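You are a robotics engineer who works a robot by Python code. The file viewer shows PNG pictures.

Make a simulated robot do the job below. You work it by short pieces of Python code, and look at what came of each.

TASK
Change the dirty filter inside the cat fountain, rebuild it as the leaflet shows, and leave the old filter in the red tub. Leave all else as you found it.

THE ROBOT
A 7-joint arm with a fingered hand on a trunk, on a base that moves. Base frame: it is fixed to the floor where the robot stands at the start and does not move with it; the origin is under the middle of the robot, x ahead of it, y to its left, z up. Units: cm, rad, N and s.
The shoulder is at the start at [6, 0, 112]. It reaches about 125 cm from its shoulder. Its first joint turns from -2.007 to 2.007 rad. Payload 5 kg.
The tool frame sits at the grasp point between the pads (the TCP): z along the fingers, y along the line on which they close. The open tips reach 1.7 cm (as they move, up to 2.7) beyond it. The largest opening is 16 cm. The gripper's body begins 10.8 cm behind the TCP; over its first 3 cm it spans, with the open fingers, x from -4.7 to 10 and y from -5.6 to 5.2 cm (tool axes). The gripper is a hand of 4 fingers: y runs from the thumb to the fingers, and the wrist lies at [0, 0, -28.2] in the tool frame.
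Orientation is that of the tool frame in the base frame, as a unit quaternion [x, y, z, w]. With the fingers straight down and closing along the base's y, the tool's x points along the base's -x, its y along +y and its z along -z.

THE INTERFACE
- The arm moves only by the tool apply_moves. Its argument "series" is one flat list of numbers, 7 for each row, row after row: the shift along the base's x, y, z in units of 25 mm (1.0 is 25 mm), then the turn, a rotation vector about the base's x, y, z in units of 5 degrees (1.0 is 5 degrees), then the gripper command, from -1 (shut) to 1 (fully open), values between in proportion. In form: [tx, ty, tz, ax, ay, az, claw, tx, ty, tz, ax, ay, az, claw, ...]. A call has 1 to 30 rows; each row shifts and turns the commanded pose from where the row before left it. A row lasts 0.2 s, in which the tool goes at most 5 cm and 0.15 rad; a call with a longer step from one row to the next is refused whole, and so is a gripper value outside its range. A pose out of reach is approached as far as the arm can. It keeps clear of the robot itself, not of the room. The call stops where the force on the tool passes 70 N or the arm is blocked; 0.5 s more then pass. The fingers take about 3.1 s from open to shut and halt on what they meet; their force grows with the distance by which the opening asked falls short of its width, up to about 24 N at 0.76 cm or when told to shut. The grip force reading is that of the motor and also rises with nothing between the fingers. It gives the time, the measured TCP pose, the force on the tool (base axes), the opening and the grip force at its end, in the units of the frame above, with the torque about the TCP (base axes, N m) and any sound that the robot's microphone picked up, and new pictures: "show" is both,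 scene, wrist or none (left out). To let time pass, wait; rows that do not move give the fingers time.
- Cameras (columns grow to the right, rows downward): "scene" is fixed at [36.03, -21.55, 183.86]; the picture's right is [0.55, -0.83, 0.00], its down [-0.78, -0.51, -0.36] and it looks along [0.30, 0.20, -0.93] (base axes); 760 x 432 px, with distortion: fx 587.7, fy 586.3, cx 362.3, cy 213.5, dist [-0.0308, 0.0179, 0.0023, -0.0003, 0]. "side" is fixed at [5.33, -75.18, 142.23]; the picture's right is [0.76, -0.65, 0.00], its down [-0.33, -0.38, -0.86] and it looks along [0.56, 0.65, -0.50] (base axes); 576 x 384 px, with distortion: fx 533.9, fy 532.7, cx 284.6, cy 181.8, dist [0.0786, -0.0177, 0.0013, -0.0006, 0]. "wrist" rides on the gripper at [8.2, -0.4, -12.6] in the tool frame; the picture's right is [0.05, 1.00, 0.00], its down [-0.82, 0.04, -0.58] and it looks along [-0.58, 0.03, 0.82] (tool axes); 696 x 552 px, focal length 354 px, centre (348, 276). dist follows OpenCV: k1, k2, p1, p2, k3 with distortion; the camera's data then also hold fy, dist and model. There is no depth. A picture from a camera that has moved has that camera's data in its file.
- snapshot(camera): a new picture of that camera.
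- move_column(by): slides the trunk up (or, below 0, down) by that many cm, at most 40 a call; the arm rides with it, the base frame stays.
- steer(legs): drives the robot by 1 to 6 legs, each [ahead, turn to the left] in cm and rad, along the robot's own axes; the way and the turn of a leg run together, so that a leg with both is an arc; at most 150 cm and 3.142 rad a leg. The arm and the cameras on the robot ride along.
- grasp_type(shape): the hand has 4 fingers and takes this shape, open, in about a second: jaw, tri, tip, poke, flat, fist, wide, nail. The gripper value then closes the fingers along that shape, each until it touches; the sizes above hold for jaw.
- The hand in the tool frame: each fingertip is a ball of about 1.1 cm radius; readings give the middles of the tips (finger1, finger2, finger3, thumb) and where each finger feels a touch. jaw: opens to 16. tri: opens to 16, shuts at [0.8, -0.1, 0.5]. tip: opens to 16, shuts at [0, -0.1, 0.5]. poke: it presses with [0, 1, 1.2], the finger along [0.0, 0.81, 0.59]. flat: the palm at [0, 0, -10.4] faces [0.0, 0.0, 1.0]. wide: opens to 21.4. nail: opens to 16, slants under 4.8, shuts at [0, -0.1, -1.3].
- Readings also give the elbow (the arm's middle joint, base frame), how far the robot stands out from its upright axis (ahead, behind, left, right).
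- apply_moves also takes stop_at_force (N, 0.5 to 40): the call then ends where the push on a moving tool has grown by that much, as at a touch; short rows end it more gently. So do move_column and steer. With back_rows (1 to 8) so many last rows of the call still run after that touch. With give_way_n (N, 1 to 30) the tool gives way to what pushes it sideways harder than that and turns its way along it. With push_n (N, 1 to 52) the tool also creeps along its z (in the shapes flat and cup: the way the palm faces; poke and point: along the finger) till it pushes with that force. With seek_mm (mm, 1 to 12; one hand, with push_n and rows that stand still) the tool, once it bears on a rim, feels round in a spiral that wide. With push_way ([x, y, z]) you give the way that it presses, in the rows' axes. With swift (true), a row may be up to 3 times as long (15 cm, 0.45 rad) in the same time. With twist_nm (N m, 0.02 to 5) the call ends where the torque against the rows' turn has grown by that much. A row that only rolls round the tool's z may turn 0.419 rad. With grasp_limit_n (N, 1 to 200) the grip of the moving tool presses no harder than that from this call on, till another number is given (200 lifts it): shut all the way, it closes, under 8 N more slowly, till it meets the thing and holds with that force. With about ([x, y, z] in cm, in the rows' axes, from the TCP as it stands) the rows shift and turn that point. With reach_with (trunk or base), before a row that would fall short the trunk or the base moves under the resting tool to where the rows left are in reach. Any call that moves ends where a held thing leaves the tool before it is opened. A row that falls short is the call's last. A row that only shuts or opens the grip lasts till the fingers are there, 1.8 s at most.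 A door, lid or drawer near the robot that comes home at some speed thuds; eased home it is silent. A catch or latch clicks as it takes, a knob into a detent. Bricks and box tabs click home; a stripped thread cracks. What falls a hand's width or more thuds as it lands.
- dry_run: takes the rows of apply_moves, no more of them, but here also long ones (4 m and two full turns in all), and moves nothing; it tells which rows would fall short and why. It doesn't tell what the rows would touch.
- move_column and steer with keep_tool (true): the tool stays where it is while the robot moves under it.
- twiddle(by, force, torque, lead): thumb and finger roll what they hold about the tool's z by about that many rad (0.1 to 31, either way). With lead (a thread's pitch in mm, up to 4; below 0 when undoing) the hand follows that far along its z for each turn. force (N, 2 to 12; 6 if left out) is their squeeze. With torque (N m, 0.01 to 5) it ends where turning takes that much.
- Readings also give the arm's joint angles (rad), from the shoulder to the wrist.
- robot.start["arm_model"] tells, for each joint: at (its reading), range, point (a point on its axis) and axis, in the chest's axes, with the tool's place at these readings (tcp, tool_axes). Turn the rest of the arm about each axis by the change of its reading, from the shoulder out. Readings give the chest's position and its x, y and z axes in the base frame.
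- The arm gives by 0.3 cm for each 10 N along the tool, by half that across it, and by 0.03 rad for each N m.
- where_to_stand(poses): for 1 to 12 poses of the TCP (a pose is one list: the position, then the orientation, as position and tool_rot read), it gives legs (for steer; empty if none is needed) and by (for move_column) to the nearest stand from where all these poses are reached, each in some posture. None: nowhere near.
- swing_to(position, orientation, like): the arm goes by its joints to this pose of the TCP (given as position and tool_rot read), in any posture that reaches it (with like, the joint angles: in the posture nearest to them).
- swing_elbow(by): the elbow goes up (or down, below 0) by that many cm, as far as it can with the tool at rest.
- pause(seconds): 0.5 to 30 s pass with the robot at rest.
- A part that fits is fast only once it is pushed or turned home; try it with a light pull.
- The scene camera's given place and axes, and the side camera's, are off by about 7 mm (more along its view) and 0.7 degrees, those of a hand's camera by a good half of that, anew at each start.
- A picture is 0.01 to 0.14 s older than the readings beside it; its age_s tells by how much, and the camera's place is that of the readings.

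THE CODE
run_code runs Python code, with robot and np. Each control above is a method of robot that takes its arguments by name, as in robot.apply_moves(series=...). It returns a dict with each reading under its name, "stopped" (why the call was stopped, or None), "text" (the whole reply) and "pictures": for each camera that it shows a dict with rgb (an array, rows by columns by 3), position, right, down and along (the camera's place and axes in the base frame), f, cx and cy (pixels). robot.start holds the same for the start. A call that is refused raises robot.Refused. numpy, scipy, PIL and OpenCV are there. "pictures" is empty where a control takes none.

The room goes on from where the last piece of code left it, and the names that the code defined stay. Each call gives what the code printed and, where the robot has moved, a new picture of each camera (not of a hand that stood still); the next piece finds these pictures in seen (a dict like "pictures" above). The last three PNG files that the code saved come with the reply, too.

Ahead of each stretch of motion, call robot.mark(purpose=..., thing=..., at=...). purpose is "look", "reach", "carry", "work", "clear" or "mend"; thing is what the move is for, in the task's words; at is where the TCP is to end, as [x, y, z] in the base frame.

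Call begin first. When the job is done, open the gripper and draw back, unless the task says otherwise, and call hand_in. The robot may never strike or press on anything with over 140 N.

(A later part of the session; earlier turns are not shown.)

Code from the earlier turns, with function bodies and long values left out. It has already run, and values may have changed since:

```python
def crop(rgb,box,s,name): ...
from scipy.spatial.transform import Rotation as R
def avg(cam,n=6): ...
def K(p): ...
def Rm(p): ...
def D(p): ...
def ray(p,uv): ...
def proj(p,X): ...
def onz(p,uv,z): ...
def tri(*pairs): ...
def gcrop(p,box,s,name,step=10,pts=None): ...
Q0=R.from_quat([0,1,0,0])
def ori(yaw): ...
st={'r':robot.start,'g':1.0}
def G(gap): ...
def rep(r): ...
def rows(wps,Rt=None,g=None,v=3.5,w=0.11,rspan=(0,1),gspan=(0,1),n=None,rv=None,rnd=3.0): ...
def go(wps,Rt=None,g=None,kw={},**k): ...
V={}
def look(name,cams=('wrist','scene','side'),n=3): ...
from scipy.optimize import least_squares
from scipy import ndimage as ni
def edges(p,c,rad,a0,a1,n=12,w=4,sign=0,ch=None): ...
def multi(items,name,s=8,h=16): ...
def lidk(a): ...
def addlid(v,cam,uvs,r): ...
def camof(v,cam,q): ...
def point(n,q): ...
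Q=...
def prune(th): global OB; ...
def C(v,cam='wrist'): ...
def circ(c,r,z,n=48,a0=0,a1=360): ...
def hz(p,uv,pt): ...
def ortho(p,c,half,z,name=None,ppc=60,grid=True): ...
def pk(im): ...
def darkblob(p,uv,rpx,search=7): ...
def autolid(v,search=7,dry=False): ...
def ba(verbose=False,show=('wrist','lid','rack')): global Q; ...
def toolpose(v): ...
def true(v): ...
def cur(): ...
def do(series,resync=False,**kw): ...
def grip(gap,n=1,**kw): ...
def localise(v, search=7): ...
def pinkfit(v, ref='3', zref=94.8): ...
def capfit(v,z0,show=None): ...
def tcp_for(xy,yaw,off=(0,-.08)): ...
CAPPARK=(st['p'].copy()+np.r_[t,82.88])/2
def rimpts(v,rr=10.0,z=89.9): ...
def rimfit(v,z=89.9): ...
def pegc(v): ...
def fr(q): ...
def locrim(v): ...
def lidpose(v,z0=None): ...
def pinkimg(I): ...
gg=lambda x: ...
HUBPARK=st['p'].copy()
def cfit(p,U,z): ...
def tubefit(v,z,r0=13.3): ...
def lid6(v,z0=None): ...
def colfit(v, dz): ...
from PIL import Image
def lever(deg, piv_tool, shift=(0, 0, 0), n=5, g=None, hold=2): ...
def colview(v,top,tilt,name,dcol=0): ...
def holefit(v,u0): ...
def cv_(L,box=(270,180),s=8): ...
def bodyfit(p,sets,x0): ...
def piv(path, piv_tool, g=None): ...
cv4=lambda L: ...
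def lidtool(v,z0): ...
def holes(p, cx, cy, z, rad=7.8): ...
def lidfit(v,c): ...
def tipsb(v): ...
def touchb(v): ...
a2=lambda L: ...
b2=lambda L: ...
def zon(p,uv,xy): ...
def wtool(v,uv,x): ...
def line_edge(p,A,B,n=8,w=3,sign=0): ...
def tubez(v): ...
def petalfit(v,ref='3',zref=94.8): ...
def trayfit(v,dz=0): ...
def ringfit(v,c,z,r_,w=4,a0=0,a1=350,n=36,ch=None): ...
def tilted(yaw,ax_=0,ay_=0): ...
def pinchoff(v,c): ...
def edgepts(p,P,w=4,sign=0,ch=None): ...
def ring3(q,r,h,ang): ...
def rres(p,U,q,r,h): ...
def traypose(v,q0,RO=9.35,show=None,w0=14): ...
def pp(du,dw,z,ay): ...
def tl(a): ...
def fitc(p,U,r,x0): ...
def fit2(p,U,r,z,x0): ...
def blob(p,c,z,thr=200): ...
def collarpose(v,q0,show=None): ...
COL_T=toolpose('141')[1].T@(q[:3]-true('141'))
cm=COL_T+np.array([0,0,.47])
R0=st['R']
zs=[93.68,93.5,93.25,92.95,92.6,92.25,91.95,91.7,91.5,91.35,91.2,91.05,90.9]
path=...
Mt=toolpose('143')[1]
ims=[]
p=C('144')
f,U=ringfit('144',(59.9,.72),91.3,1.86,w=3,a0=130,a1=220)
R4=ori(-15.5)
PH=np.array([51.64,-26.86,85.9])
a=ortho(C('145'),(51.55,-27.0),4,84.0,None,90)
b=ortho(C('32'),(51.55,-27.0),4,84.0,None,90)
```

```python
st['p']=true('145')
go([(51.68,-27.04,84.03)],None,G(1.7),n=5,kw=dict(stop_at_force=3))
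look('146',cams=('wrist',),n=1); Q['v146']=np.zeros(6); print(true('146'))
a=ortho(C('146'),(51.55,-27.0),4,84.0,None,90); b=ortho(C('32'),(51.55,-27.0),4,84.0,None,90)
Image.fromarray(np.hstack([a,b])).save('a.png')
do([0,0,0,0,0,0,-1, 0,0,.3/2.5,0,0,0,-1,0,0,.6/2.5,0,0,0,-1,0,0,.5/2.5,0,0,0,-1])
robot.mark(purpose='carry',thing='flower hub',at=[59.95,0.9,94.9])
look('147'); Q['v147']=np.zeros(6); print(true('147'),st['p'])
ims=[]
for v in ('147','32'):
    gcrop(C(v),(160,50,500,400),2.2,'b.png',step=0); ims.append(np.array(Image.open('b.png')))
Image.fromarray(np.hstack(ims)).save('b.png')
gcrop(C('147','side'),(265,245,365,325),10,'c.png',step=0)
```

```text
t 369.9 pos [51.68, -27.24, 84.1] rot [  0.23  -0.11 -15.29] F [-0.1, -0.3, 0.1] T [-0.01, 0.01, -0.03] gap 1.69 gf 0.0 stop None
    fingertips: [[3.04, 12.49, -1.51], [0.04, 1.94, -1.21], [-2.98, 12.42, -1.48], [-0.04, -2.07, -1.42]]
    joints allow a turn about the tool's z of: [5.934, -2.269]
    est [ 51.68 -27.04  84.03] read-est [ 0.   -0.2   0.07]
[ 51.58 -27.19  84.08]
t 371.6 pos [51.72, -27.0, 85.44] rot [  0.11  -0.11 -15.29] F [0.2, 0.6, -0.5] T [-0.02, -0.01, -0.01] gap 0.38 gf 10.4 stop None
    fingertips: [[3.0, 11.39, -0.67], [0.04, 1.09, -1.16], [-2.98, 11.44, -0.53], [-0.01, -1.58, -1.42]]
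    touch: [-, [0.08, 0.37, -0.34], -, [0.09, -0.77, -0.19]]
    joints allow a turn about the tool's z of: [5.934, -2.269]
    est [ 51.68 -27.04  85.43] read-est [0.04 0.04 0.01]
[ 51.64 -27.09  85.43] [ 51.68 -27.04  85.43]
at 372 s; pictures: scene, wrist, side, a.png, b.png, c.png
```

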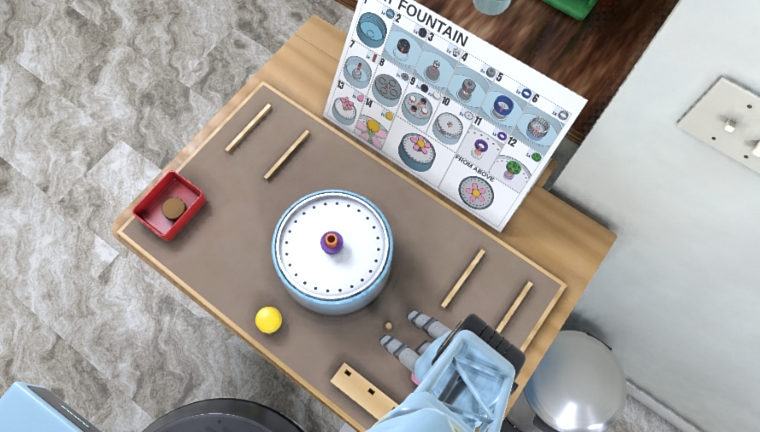

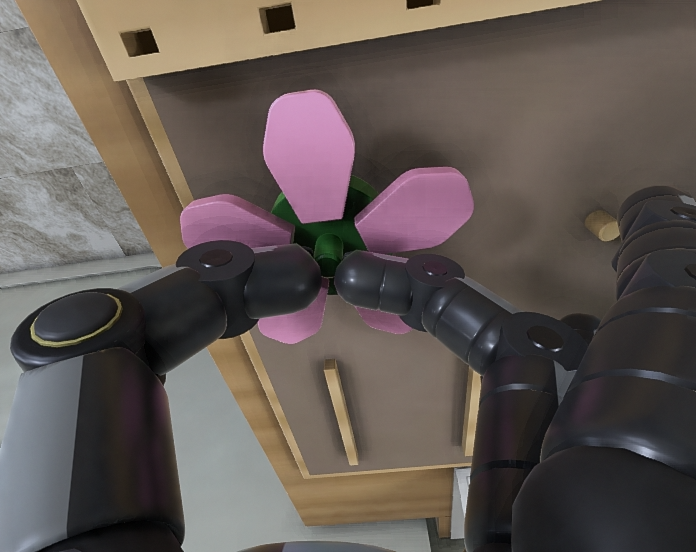

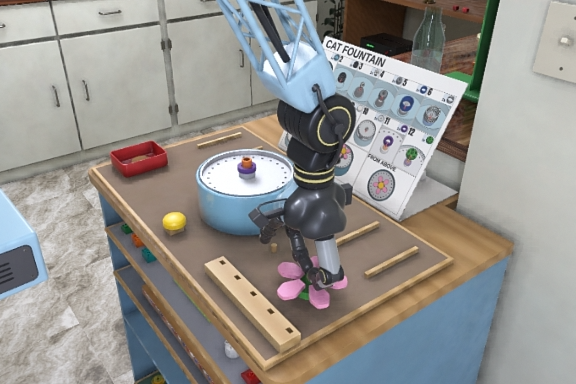

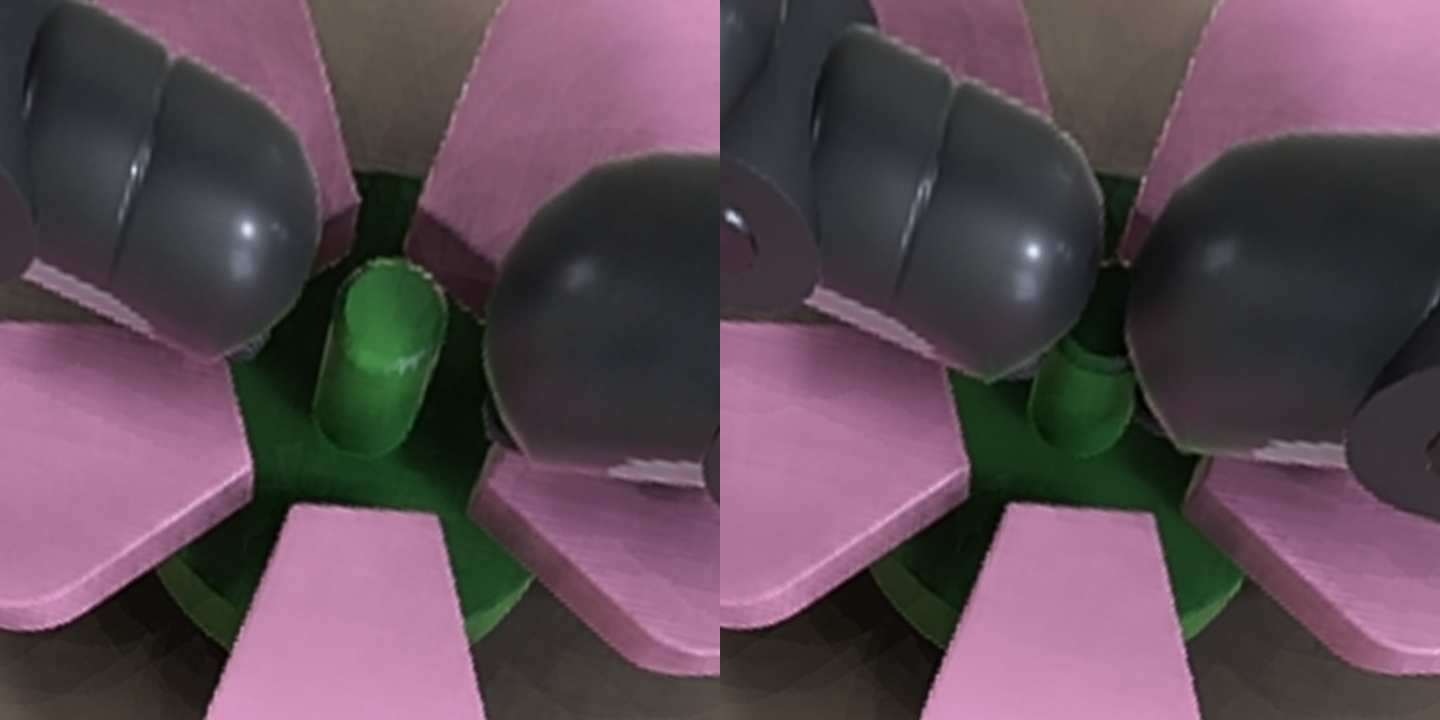

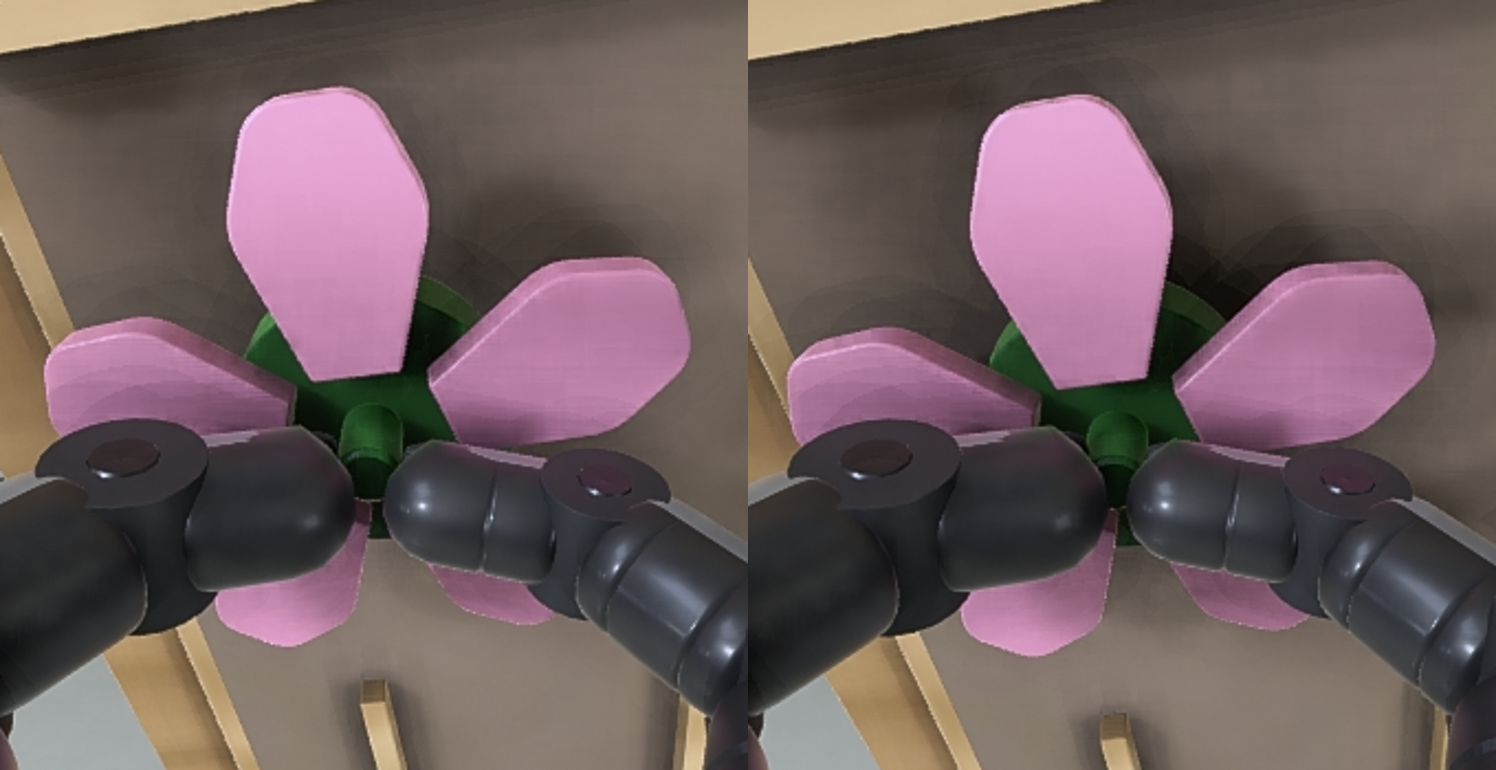

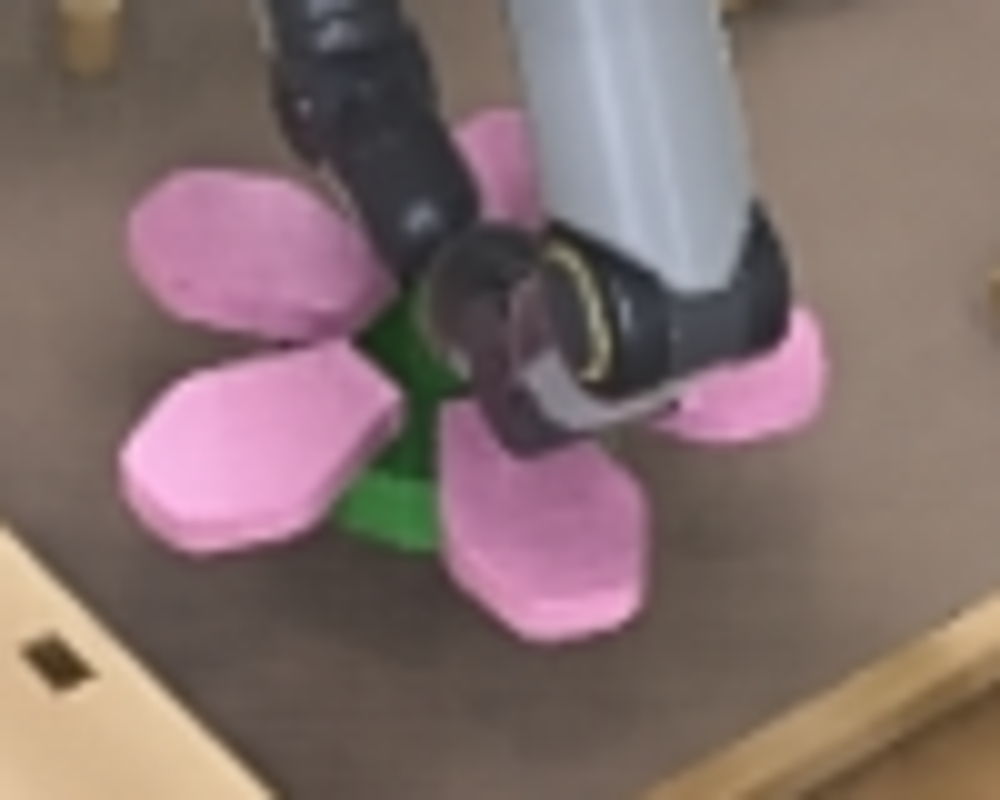

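```python
a=ortho(C('145'),(51.63,-27.05),7.5,84.0,None,75)
Image.fromarray(a).save('a.png')
# pink mask contour in the ortho, folded by 72 deg
def pinkness(I):
    I=I.astype(float); return (np.minimum(I[...,0],I[...,2]*1.25)-I[...,1])/(I[...,0]+20)
for v in ('145',):
    p=C(v); Image.fromarray(np.clip(pinkness(p['rgb'])*900,0,255).astype(np.uint8)[60:360,160:490]).resize((1320,1200),Image.BICUBIC).save('b.png')
```

```text
at 372 s; pictures: a.png, b.png
```

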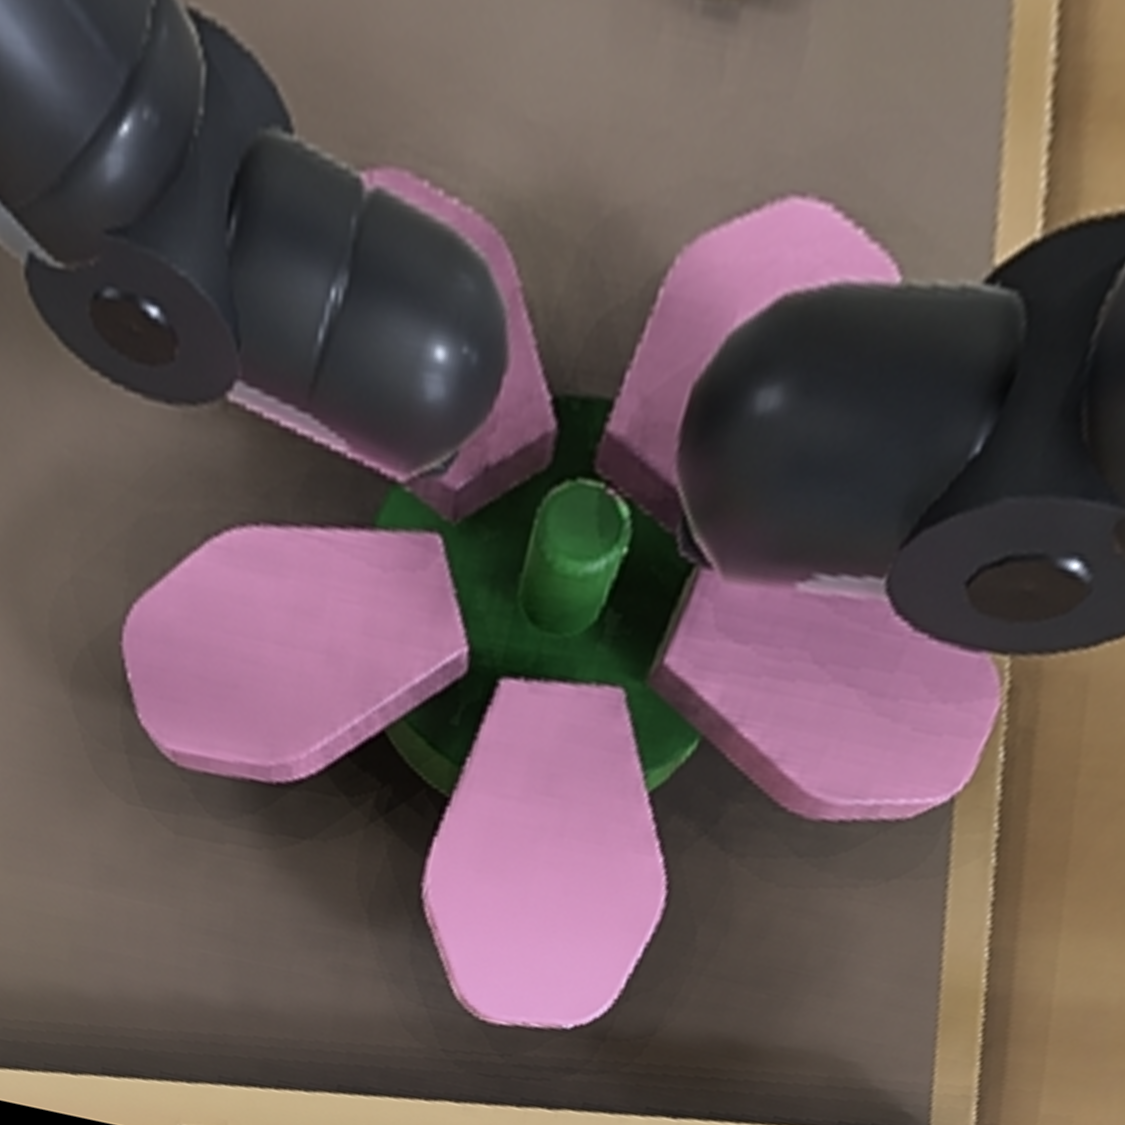

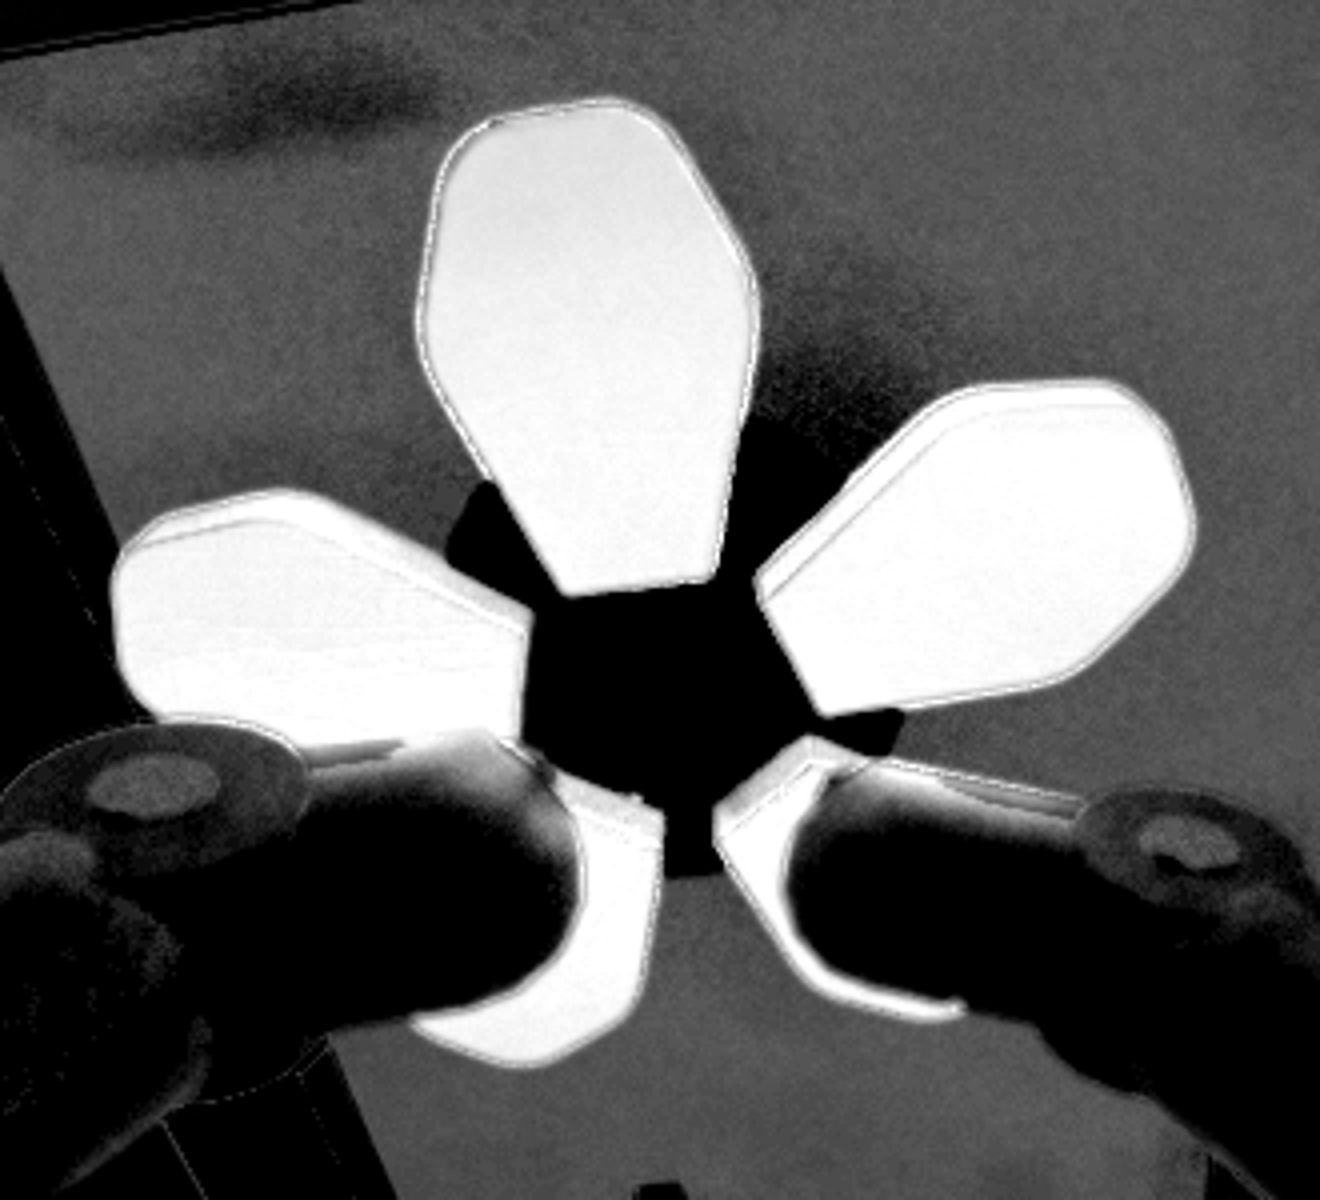

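```python
def petal_pts(sh):
    a0,b0,a1,b1,a2,b2,t=sh; Pv=np.array([(a0,-b0),(a1,-b1),(a2,-b2),(a2,b2),(a1,b1),(a0,b0)]); P=[];N=[]
    for i in range(6):
        A,B=Pv[i],Pv[(i+1)%6]; d=B-A; L=np.linalg.norm(d); n=np.array([d[1],-d[0]])/L
        for s in (np.linspace(.12,.8,6) if i==0 else np.linspace(.2,.88,6) if i==4 else np.linspace(.28,.72,3)): P.append(A+s*d); N.append(n)
    P=np.array(P);N=np.array(N); PP=[];NN=[]
    for k in range(5):
        c,s=np.cos(k*2*np.pi/5),np.sin(k*2*np.pi/5); M=np.array([[c,s],[-s,c]]); PP.append(P@M); NN.append(N@M)
    return np.concatenate(PP),np.concatenate(NN)
def hubR(q): return R.from_rotvec([q[3],q[4],0],degrees=True)*R.from_euler('z',q[5],degrees=True)
def hubproj(p,q,sh,front=None):
    P,N=petal_pts(sh); Rq=hubR(q); X=q[:3]+Rq.apply(np.c_[P,0*P[:,0]]); n=Rq.apply(np.c_[N,0*N[:,0]])
    if front is None: front=((p['position']-X)*n).sum(1)>0
    X=X-front[:,None]*sh[6]*Rq.apply([0,0,1]); tg=np.cross(Rq.apply([0,0,1]),n)
    u=proj(p,X); d=proj(p,X+.1*tg)-u; d/=np.linalg.norm(d,axis=1)[:,None]; nn=np.c_[d[:,1],-d[:,0]]
    nn*=np.sign(((proj(p,X+.1*n)-u)*nn).sum(1))[:,None]; return u,nn,front
def hubfit(v,q0,sh,free_sh=False,show=None,ws=(7,4,2.5,2)):
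    p=C(v); I=p['rgb'].astype(float); pk=pinkness(p['rgb']); f_=np.clip(pk,0,.3)*(I[...,0]>70); q=np.array(q0,float); sh=np.array(sh,float)
    feat=I[...,0]-I[...,1]+.6*(I[...,2]-I[...,1])
    for w in ws:
        u,nn,fr=hubproj(p,q,sh); s=np.arange(-w,w,.1); E=[];ok=[]
        for a,b in zip(u,nn):
            qq=a+s[:,None]*b; val=ni.map_coordinates(feat,[qq[:,1],qq[:,0]],order=1); g=-ni.gaussian_filter1d(val,7,order=1); i=np.argmax(g); E.append(qq[i])
            out=a+b*(w+2); ins=a-b*(w+1); Io=I[int(np.clip(out[1],0,551)),int(np.clip(out[0],0,695))]; fi=feat[int(np.clip(ins[1],0,551)),int(np.clip(ins[0],0,695))]
            finger=(a[1]>238 and Io.max()<95 and abs(Io[1]-Io[0])<12 and Io[2]>=Io[0]-6)
            ok.append(g[i]>1.0 and 2<i<len(s)-3 and fi>28 and not finger)
        E=np.array(E); ok=np.array(ok)
        def res(x):
            if free_sh: qq=np.r_[x[:2],q0[2],0,0,x[2]]; s_=x[3:]
            else: qq=x; s_=sh
            u2,_,_=hubproj(p,qq,s_,fr); return ((u2-E)*nn).sum(1)[ok]
        r_=least_squares(res,np.r_[q[:2],q[5],sh] if free_sh else q,loss='soft_l1',f_scale=.3)
        if free_sh: q=np.r_[r_.x[:2],q0[2],0,0,r_.x[2]]; sh=r_.x[3:]
        else: q=r_.x
    if show: gcrop(p,(150,50,500,370),3.6,show,step=0,pts=np.r_[hubproj(p,q,sh)[0][ok]])
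    return q,sh,int(ok.sum()),round(float(np.median(np.abs(r_.fun))),2)
q5,SH,n_,e_=hubfit('145',[51.63,-27.05,84.0,0,0,176],[1.6,.83,4.35,1.68,6.2,.8,.7],True,'a.png'); print(q5,SH,n_,e_)
print('145',hubfit('145',q5,SH)); print('146',hubfit('146',q5-[.1,0,0,0,0,0],SH))
for v,q0 in (('17',[59.9,.7,94.85,0,0,175.7]),('16',[59.9,.7,94.85,0,0,175.7]),('3',[59.9,.7,94.75,0,0,175.7])):
    try: print(v,hubfit(v,q0,SH))
    except Exception as e: print(v,e)
qh,_,n_,e_=hubfit('147',q5+[-.1,0,1.3,0,0,0],SH,show='b.png'); Mt=toolpose('147')[1]; print('held',qh,n_,e_,Mt.T@(qh[:3]-true('147')))
```

```text
[ 51.5  -27.13  84.     0.     0.   175.78] [1.53 0.82 4.24 1.7  6.01 0.89 0.49] 82 0.3
145 (array([ 51.5 , -27.13,  84.02,  -0.04,   0.44, 175.73]), array([1.53, 0.82, 4.24, 1.7 , 6.01, 0.89, 0.49]), 82, 0.28)
146 (array([ 51.39, -27.16,  83.93,  -0.02,   0.37, 175.76]), array([1.53, 0.82, 4.24, 1.7 , 6.01, 0.89, 0.49]), 81, 0.29)
17 (array([ 59.89,   0.75,  94.76,  -0.05,  -0.02, 171.77]), array([1.53, 0.82, 4.24, 1.7 , 6.01, 0.89, 0.49]), 81, 0.28)
16 (array([ 59.89,   0.75,  94.91,  -0.22,   0.44, 171.79]), array([1.53, 0.82, 4.24, 1.7 , 6.01, 0.89, 0.49]), 89, 0.27)
3 (array([ 59.87,   0.73,  94.83,  -0.14,  -0.18, 175.76]), array([1.53, 0.82, 4.24, 1.7 , 6.01, 0.89, 0.49]), 84, 0.19)
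held [ 51.41 -27.23  85.07   1.12   0.5  175.49] 76 0.35 [ 0.19 -0.2   0.36]
at 372 s; pictures: a.png, b.png
```

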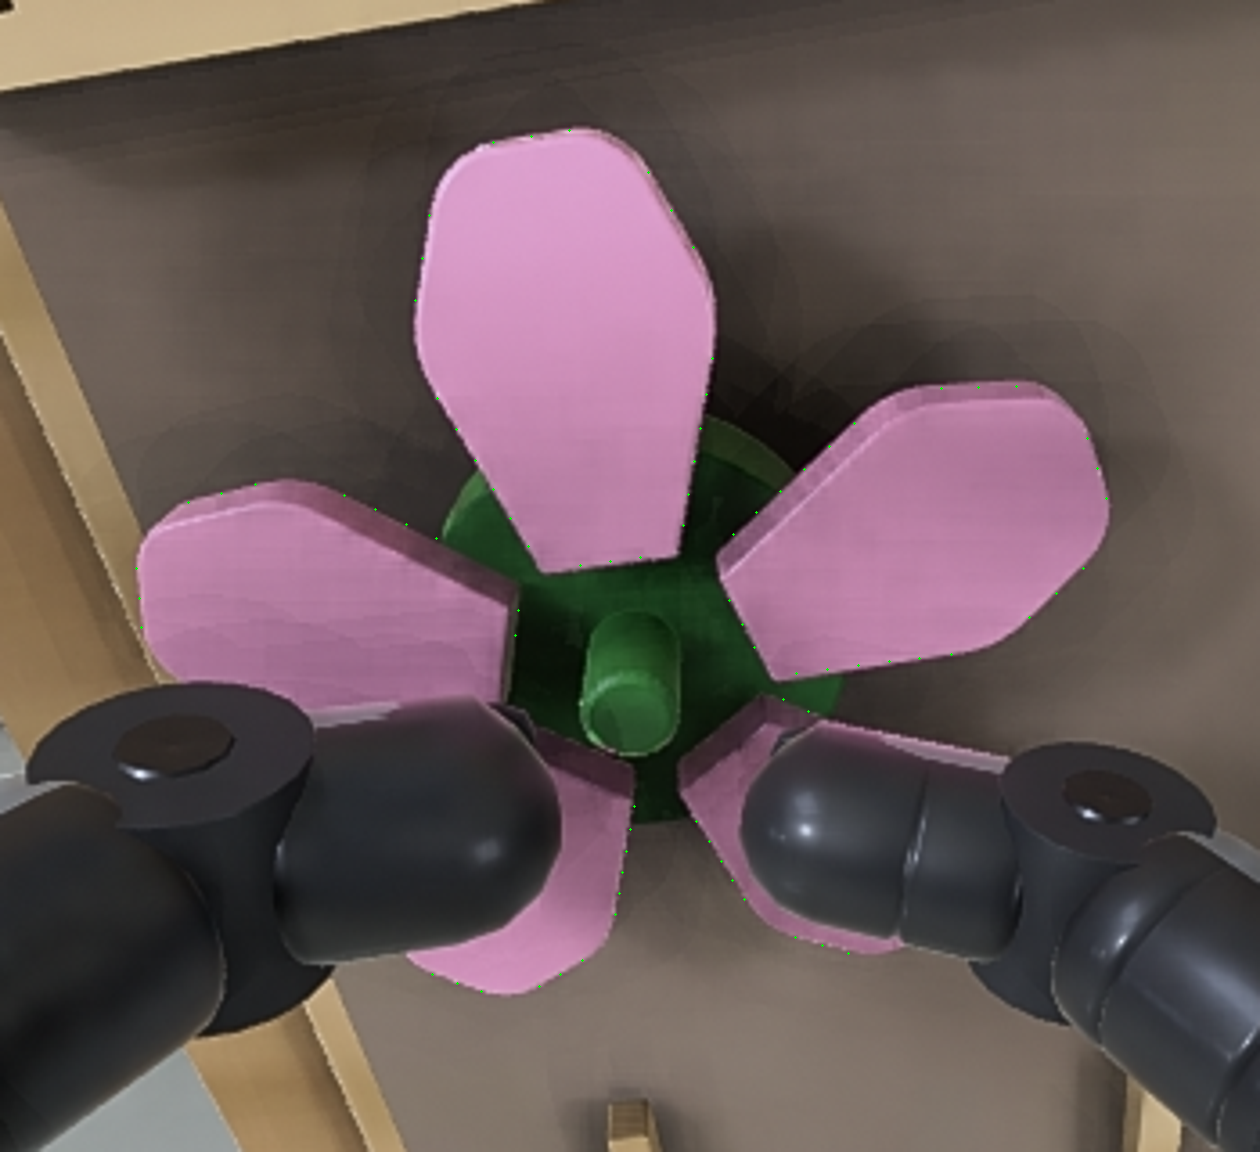

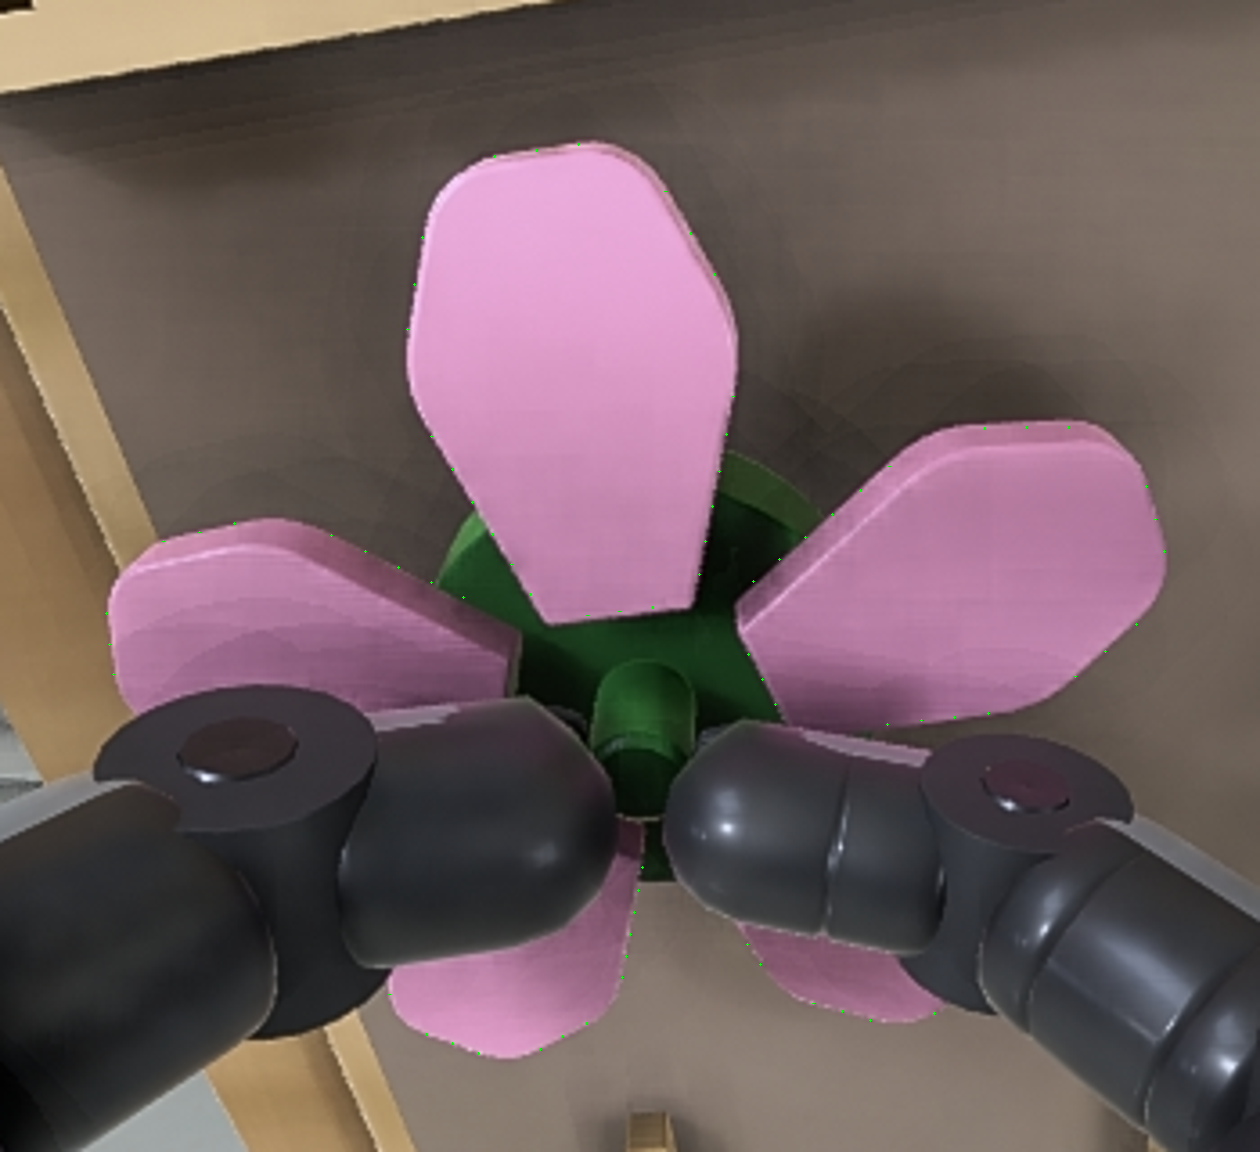

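```python
st['p']=true('147'); st['R']=R.from_matrix(toolpose('147')[1]); HUB_T=Mt.T@(qh[:3]-true('147'))
Rn=R.from_rotvec([-1.0,-.3,0.2],degrees=True)*st['R']
Ptgt=np.array([59.88,0.73,95.95])-Rn.apply(HUB_T); print(Ptgt)
go([(51.7,-27.0,92.5),(56,-14,97.6),(Ptgt[0],Ptgt[1],97.6),Ptgt],Rn,None,v=2.8,rnd=3)
look('148'); print(locrim('148'),st['p']); Mt=toolpose('148')[1]
qh,_,n_,e_=hubfit('148',np.r_[true('148')+Mt@HUB_T,0,0,175.7],SH,show='b.png'); print('held',qh,n_,e_,Mt.T@(qh[:3]-true('148')))
print('socket',qh[:3]+hubR(qh).apply([0,0,-2.75]))
print(lidfit('148',[59.9,.72,89.05]))
gcrop(C('148','side'),(205,115,295,190),12,'a.png',step=0)
```

```text
[60.11  0.88 96.31]
t 375.8 pos [60.0, 0.91, 96.23] rot [ -0.8   -0.69 -15.51] F [-0.1, 0.8, -1.3] T [0.0, -0.02, -0.02] gap 0.09 gf 23.5 stop None
    fingertips: [[2.97, 9.58, 0.36], [-0.09, 1.15, -1.09], [-3.07, 9.58, 0.39], [-0.01, -1.58, -1.31]]
    touch: [-, [-0.02, 0.35, -0.19], -, [0.05, -0.64, -0.15]]
    joints allow a turn about the tool's z of: [5.236, -2.793]
    est [60.11  0.88 96.31] read-est [-0.11  0.03 -0.08]
[60.03  0.91 96.25] [60.11  0.88 96.31]
held [ 59.82   0.81  95.78   2.04   0.03 175.44] 76 0.33 [ 0.18 -0.14  0.47]
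socket [59.82  0.91 93.03]
(array([59.9 ,  0.76, 88.98]), array([-0.2 ,  0.45]), -1.7, 13, 0.04)
at 376 s; pictures: scene, wrist, side, b.png, a.png
```

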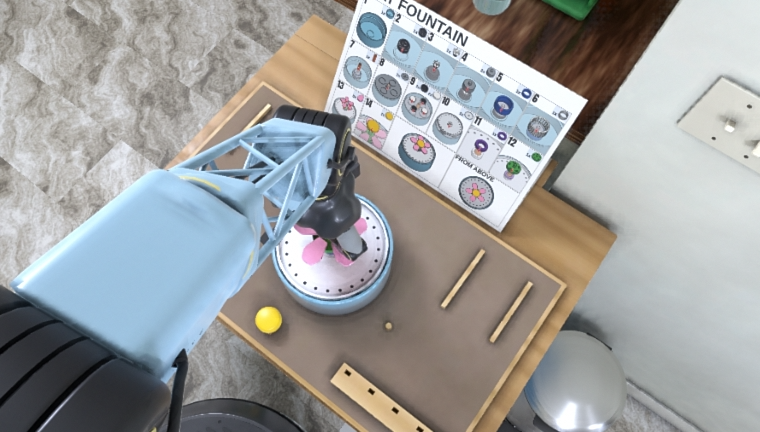

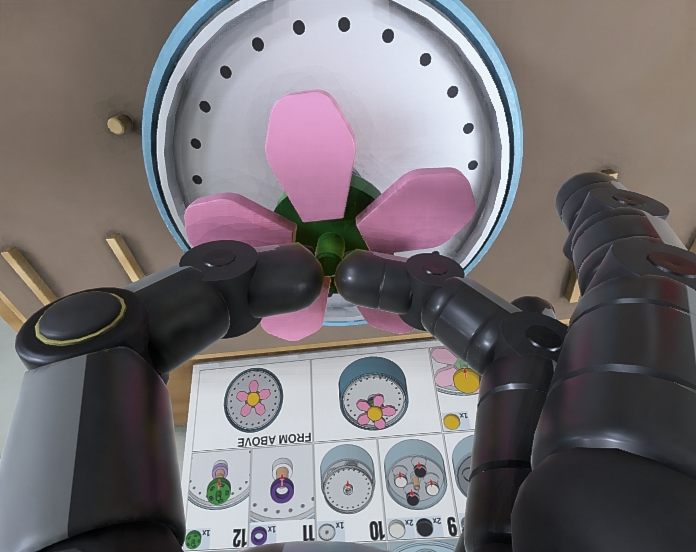

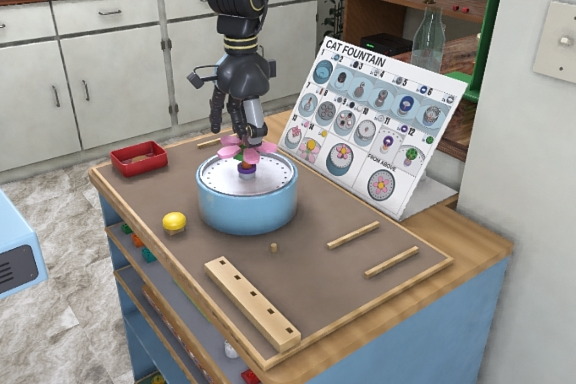

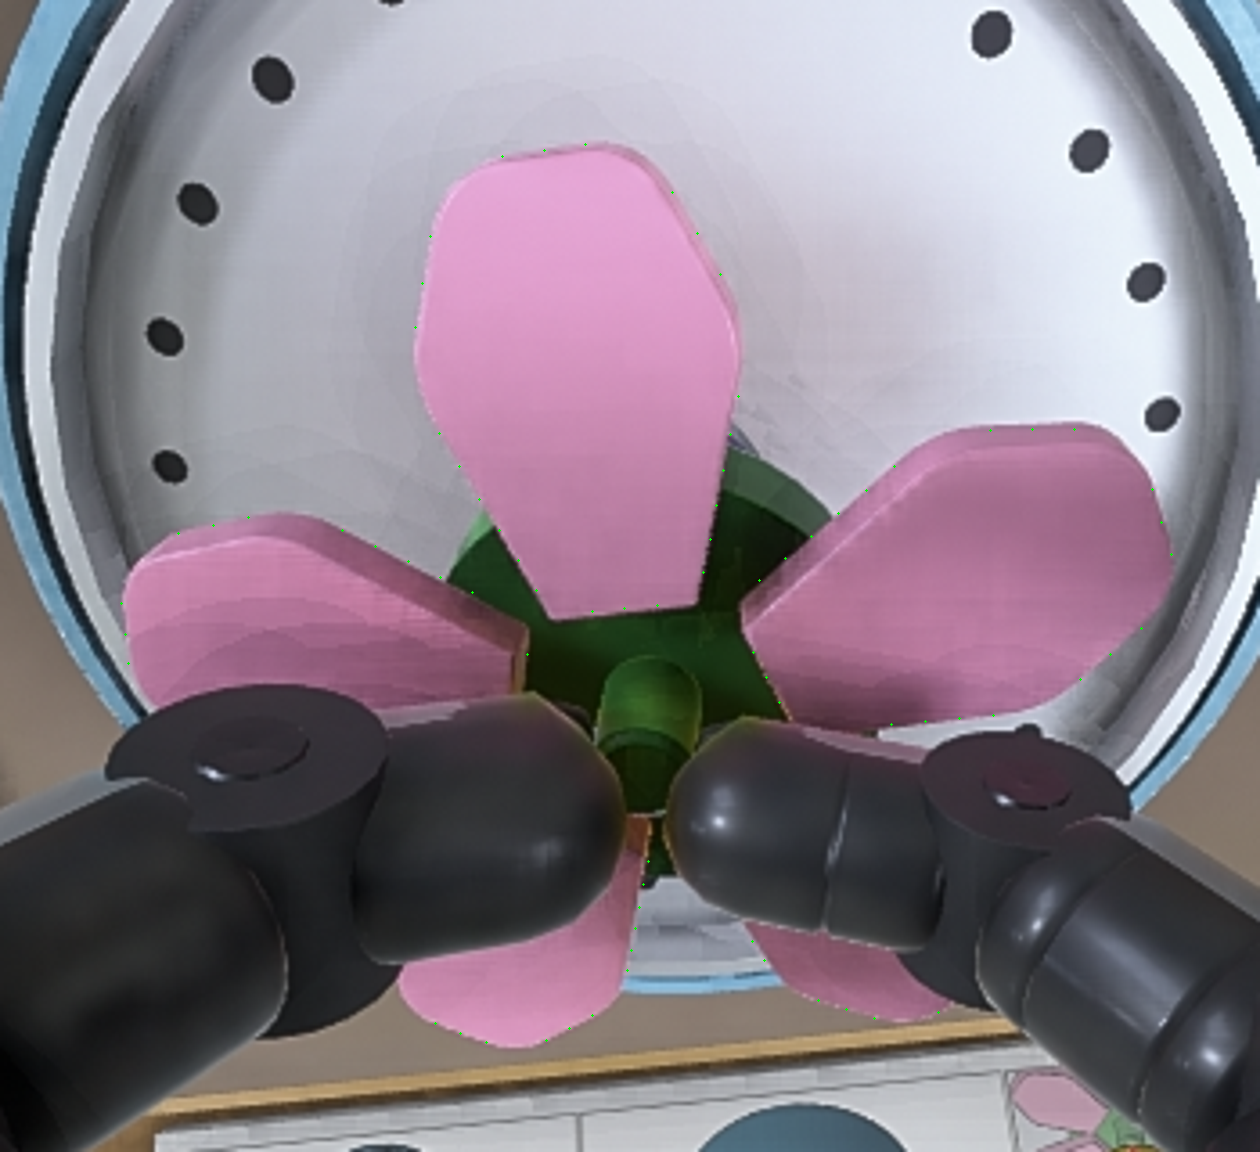

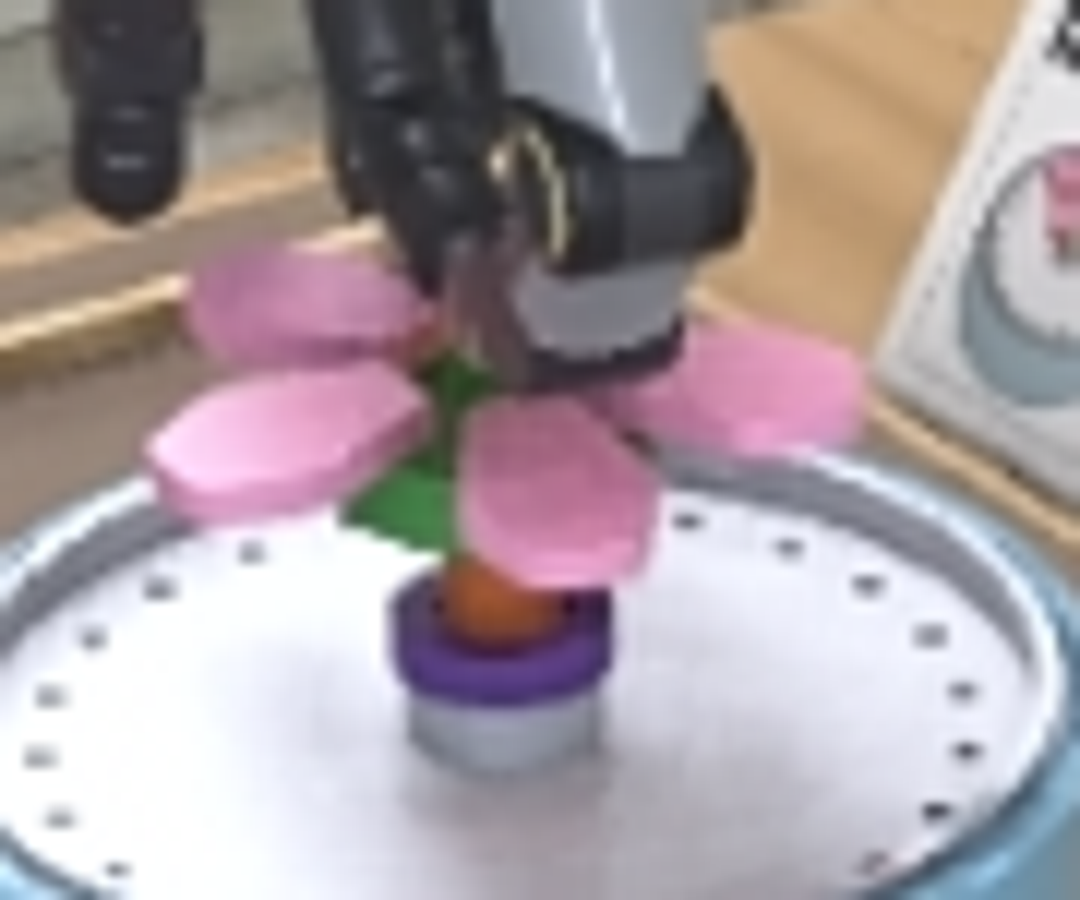

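```python
st['p']=true('148'); st['R']=R.from_matrix(toolpose('148')[1]); Mt=toolpose('148')[1]
HUB_T=Mt.T@(qh[:3]-true('148')); SOCK=Mt.T@(qh[:3]+hubR(qh).apply([0,0,-2.75])-true('148')); R0=st['R']
path=[(np.array([59.83,.80,93.0]),R.from_rotvec([-1,0,.1],degrees=True)*R0),(np.array([59.83,.73,92.88]),R.from_rotvec([-1.9,0,.3],degrees=True)*R0)]
do(piv(path,SOCK),stop_at_force=2.5)
look('149'); print(locrim('149'),st['p']); Mt=toolpose('149')[1]
qh,_,n_,e_=hubfit('149',np.r_[true('149')+Mt@HUB_T,0,0,175.7],SH); print('held',qh,n_,e_,Mt.T@(qh[:3]-true('149')))
print('socket',qh[:3]+hubR(qh).apply([0,0,-2.75])); print(lidfit('149',[59.9,.72,89.05]))
```

```text
t 376.7 pos [60.11, 0.73, 96.15] rot [ -2.53  -0.8  -15.29] F [-0.5, 0.5, -0.8] T [0.02, -0.01, 0.0] gap 0.09 gf 23.7 stop None
    fingertips: [[2.97, 9.58, 0.36], [-0.09, 1.15, -1.09], [-3.07, 9.58, 0.39], [-0.01, -1.58, -1.31]]
    touch: [-, [0.07, 0.37, -0.18], -, [0.17, -0.67, -0.07]]
    joints allow a turn about the tool's z of: [5.236, -2.793]
    est [60.03  0.84 96.1 ] read-est [ 0.08 -0.11  0.05]
[60.09  0.81 96.2 ] [60.03  0.84 96.1 ]
held [ 59.89   0.7   95.73   0.36   0.19 175.71] 75 0.38 [ 0.18 -0.14  0.47]
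socket [59.88  0.72 92.98]
(array([59.92,  0.76, 89.01]), array([-0.34,  0.21]), -1.7, 15, 0.13)
at 377 s; pictures: scene, wrist, side
```

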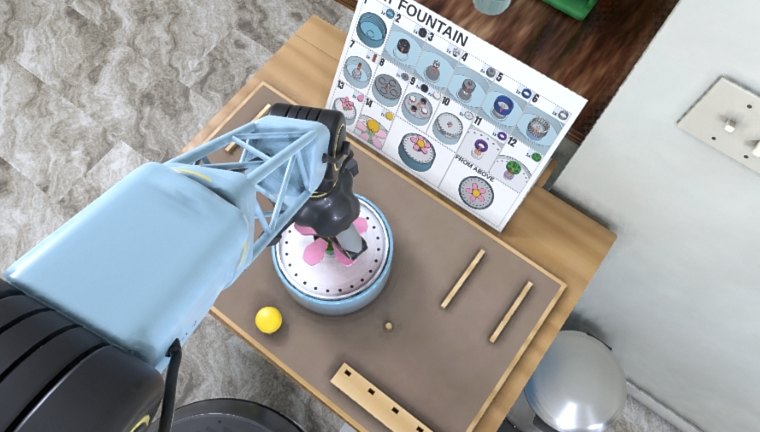

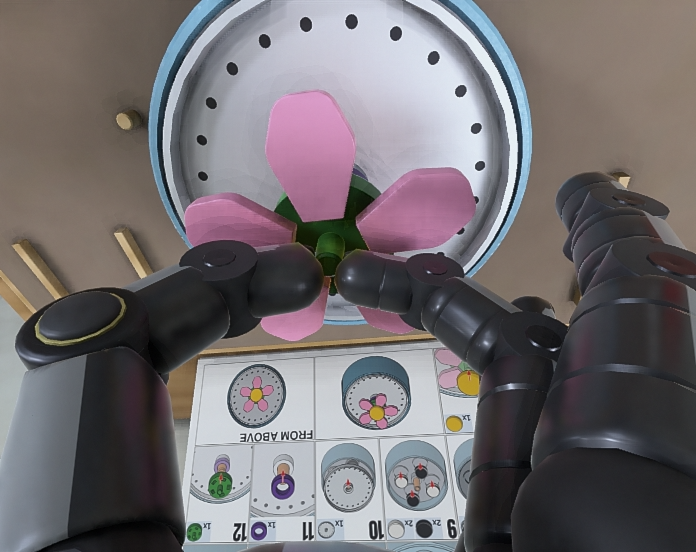

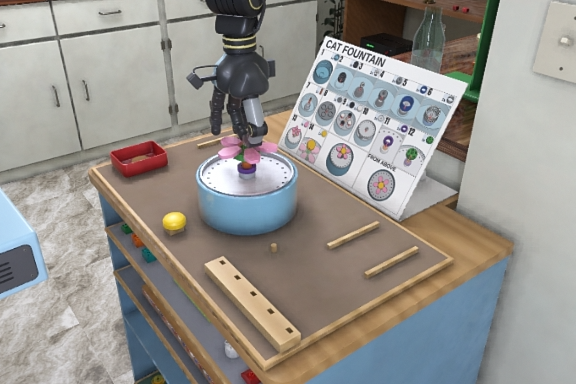

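```python
robot.mark(purpose='work',thing='flower hub (press home)',at=[60.05,0.82,95.25])
do([0,0,-.16/2.5,0,0,0,-1]*9,stop_at_force=4.0)
look('150'); print(locrim('150'),st['p']); Mt=toolpose('150')[1]
qh,_,n_,e_=hubfit('150',np.r_[true('150')+Mt@HUB_T,0,0,175.7],SH); print('held',qh,n_,e_,Mt.T@(qh[:3]-true('150')))
print('socket',qh[:3]+hubR(qh).apply([0,0,-2.75])); print(lidfit('150',[59.9,.72,89.05]))
gcrop(C('150','side'),(205,115,295,190),12,'a.png',step=0)
```

```text
t 378.9 pos [60.16, 0.91, 95.24] rot [ -2.53  -0.8  -15.29] F [-0.7, 0.9, -0.5] T [0.01, -0.01, 0.01] gap 0.09 gf 23.8 stop stopped in row 8: the force on the tool changed by as much as was asked; the commanded pose now lies on the row's line, as far along as the tool got
    fingertips: [[2.97, 9.58, 0.36], [-0.09, 1.15, -1.09], [-3.07, 9.58, 0.39], [-0.01, -1.58, -1.31]]
    touch: [-, [0.07, 0.39, -0.27], -, [0.14, -0.77, -0.14]]
    joints allow a turn about the tool's z of: [5.236, -2.793]
    heard: snap
    stopped in row 8: the force on the tool changed by as much as was asked; the commanded pose now lies on the row's line, as far along as the tool got
    est [60.16  0.91 95.24] read-est [0. 0. 0.]
[60.11  0.81 95.25] [60.16  0.91 95.24]
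held [ 59.9    0.71  94.78   0.14   0.57 175.71] 74 0.32 [ 0.18 -0.14  0.47]
socket [59.87  0.72 92.03]
(array([59.91,  0.75, 89.04]), array([-0.11,  0.07]), -1.7, 15, 0.04)
at 379 s; pictures: scene, wrist, side, a.png
```

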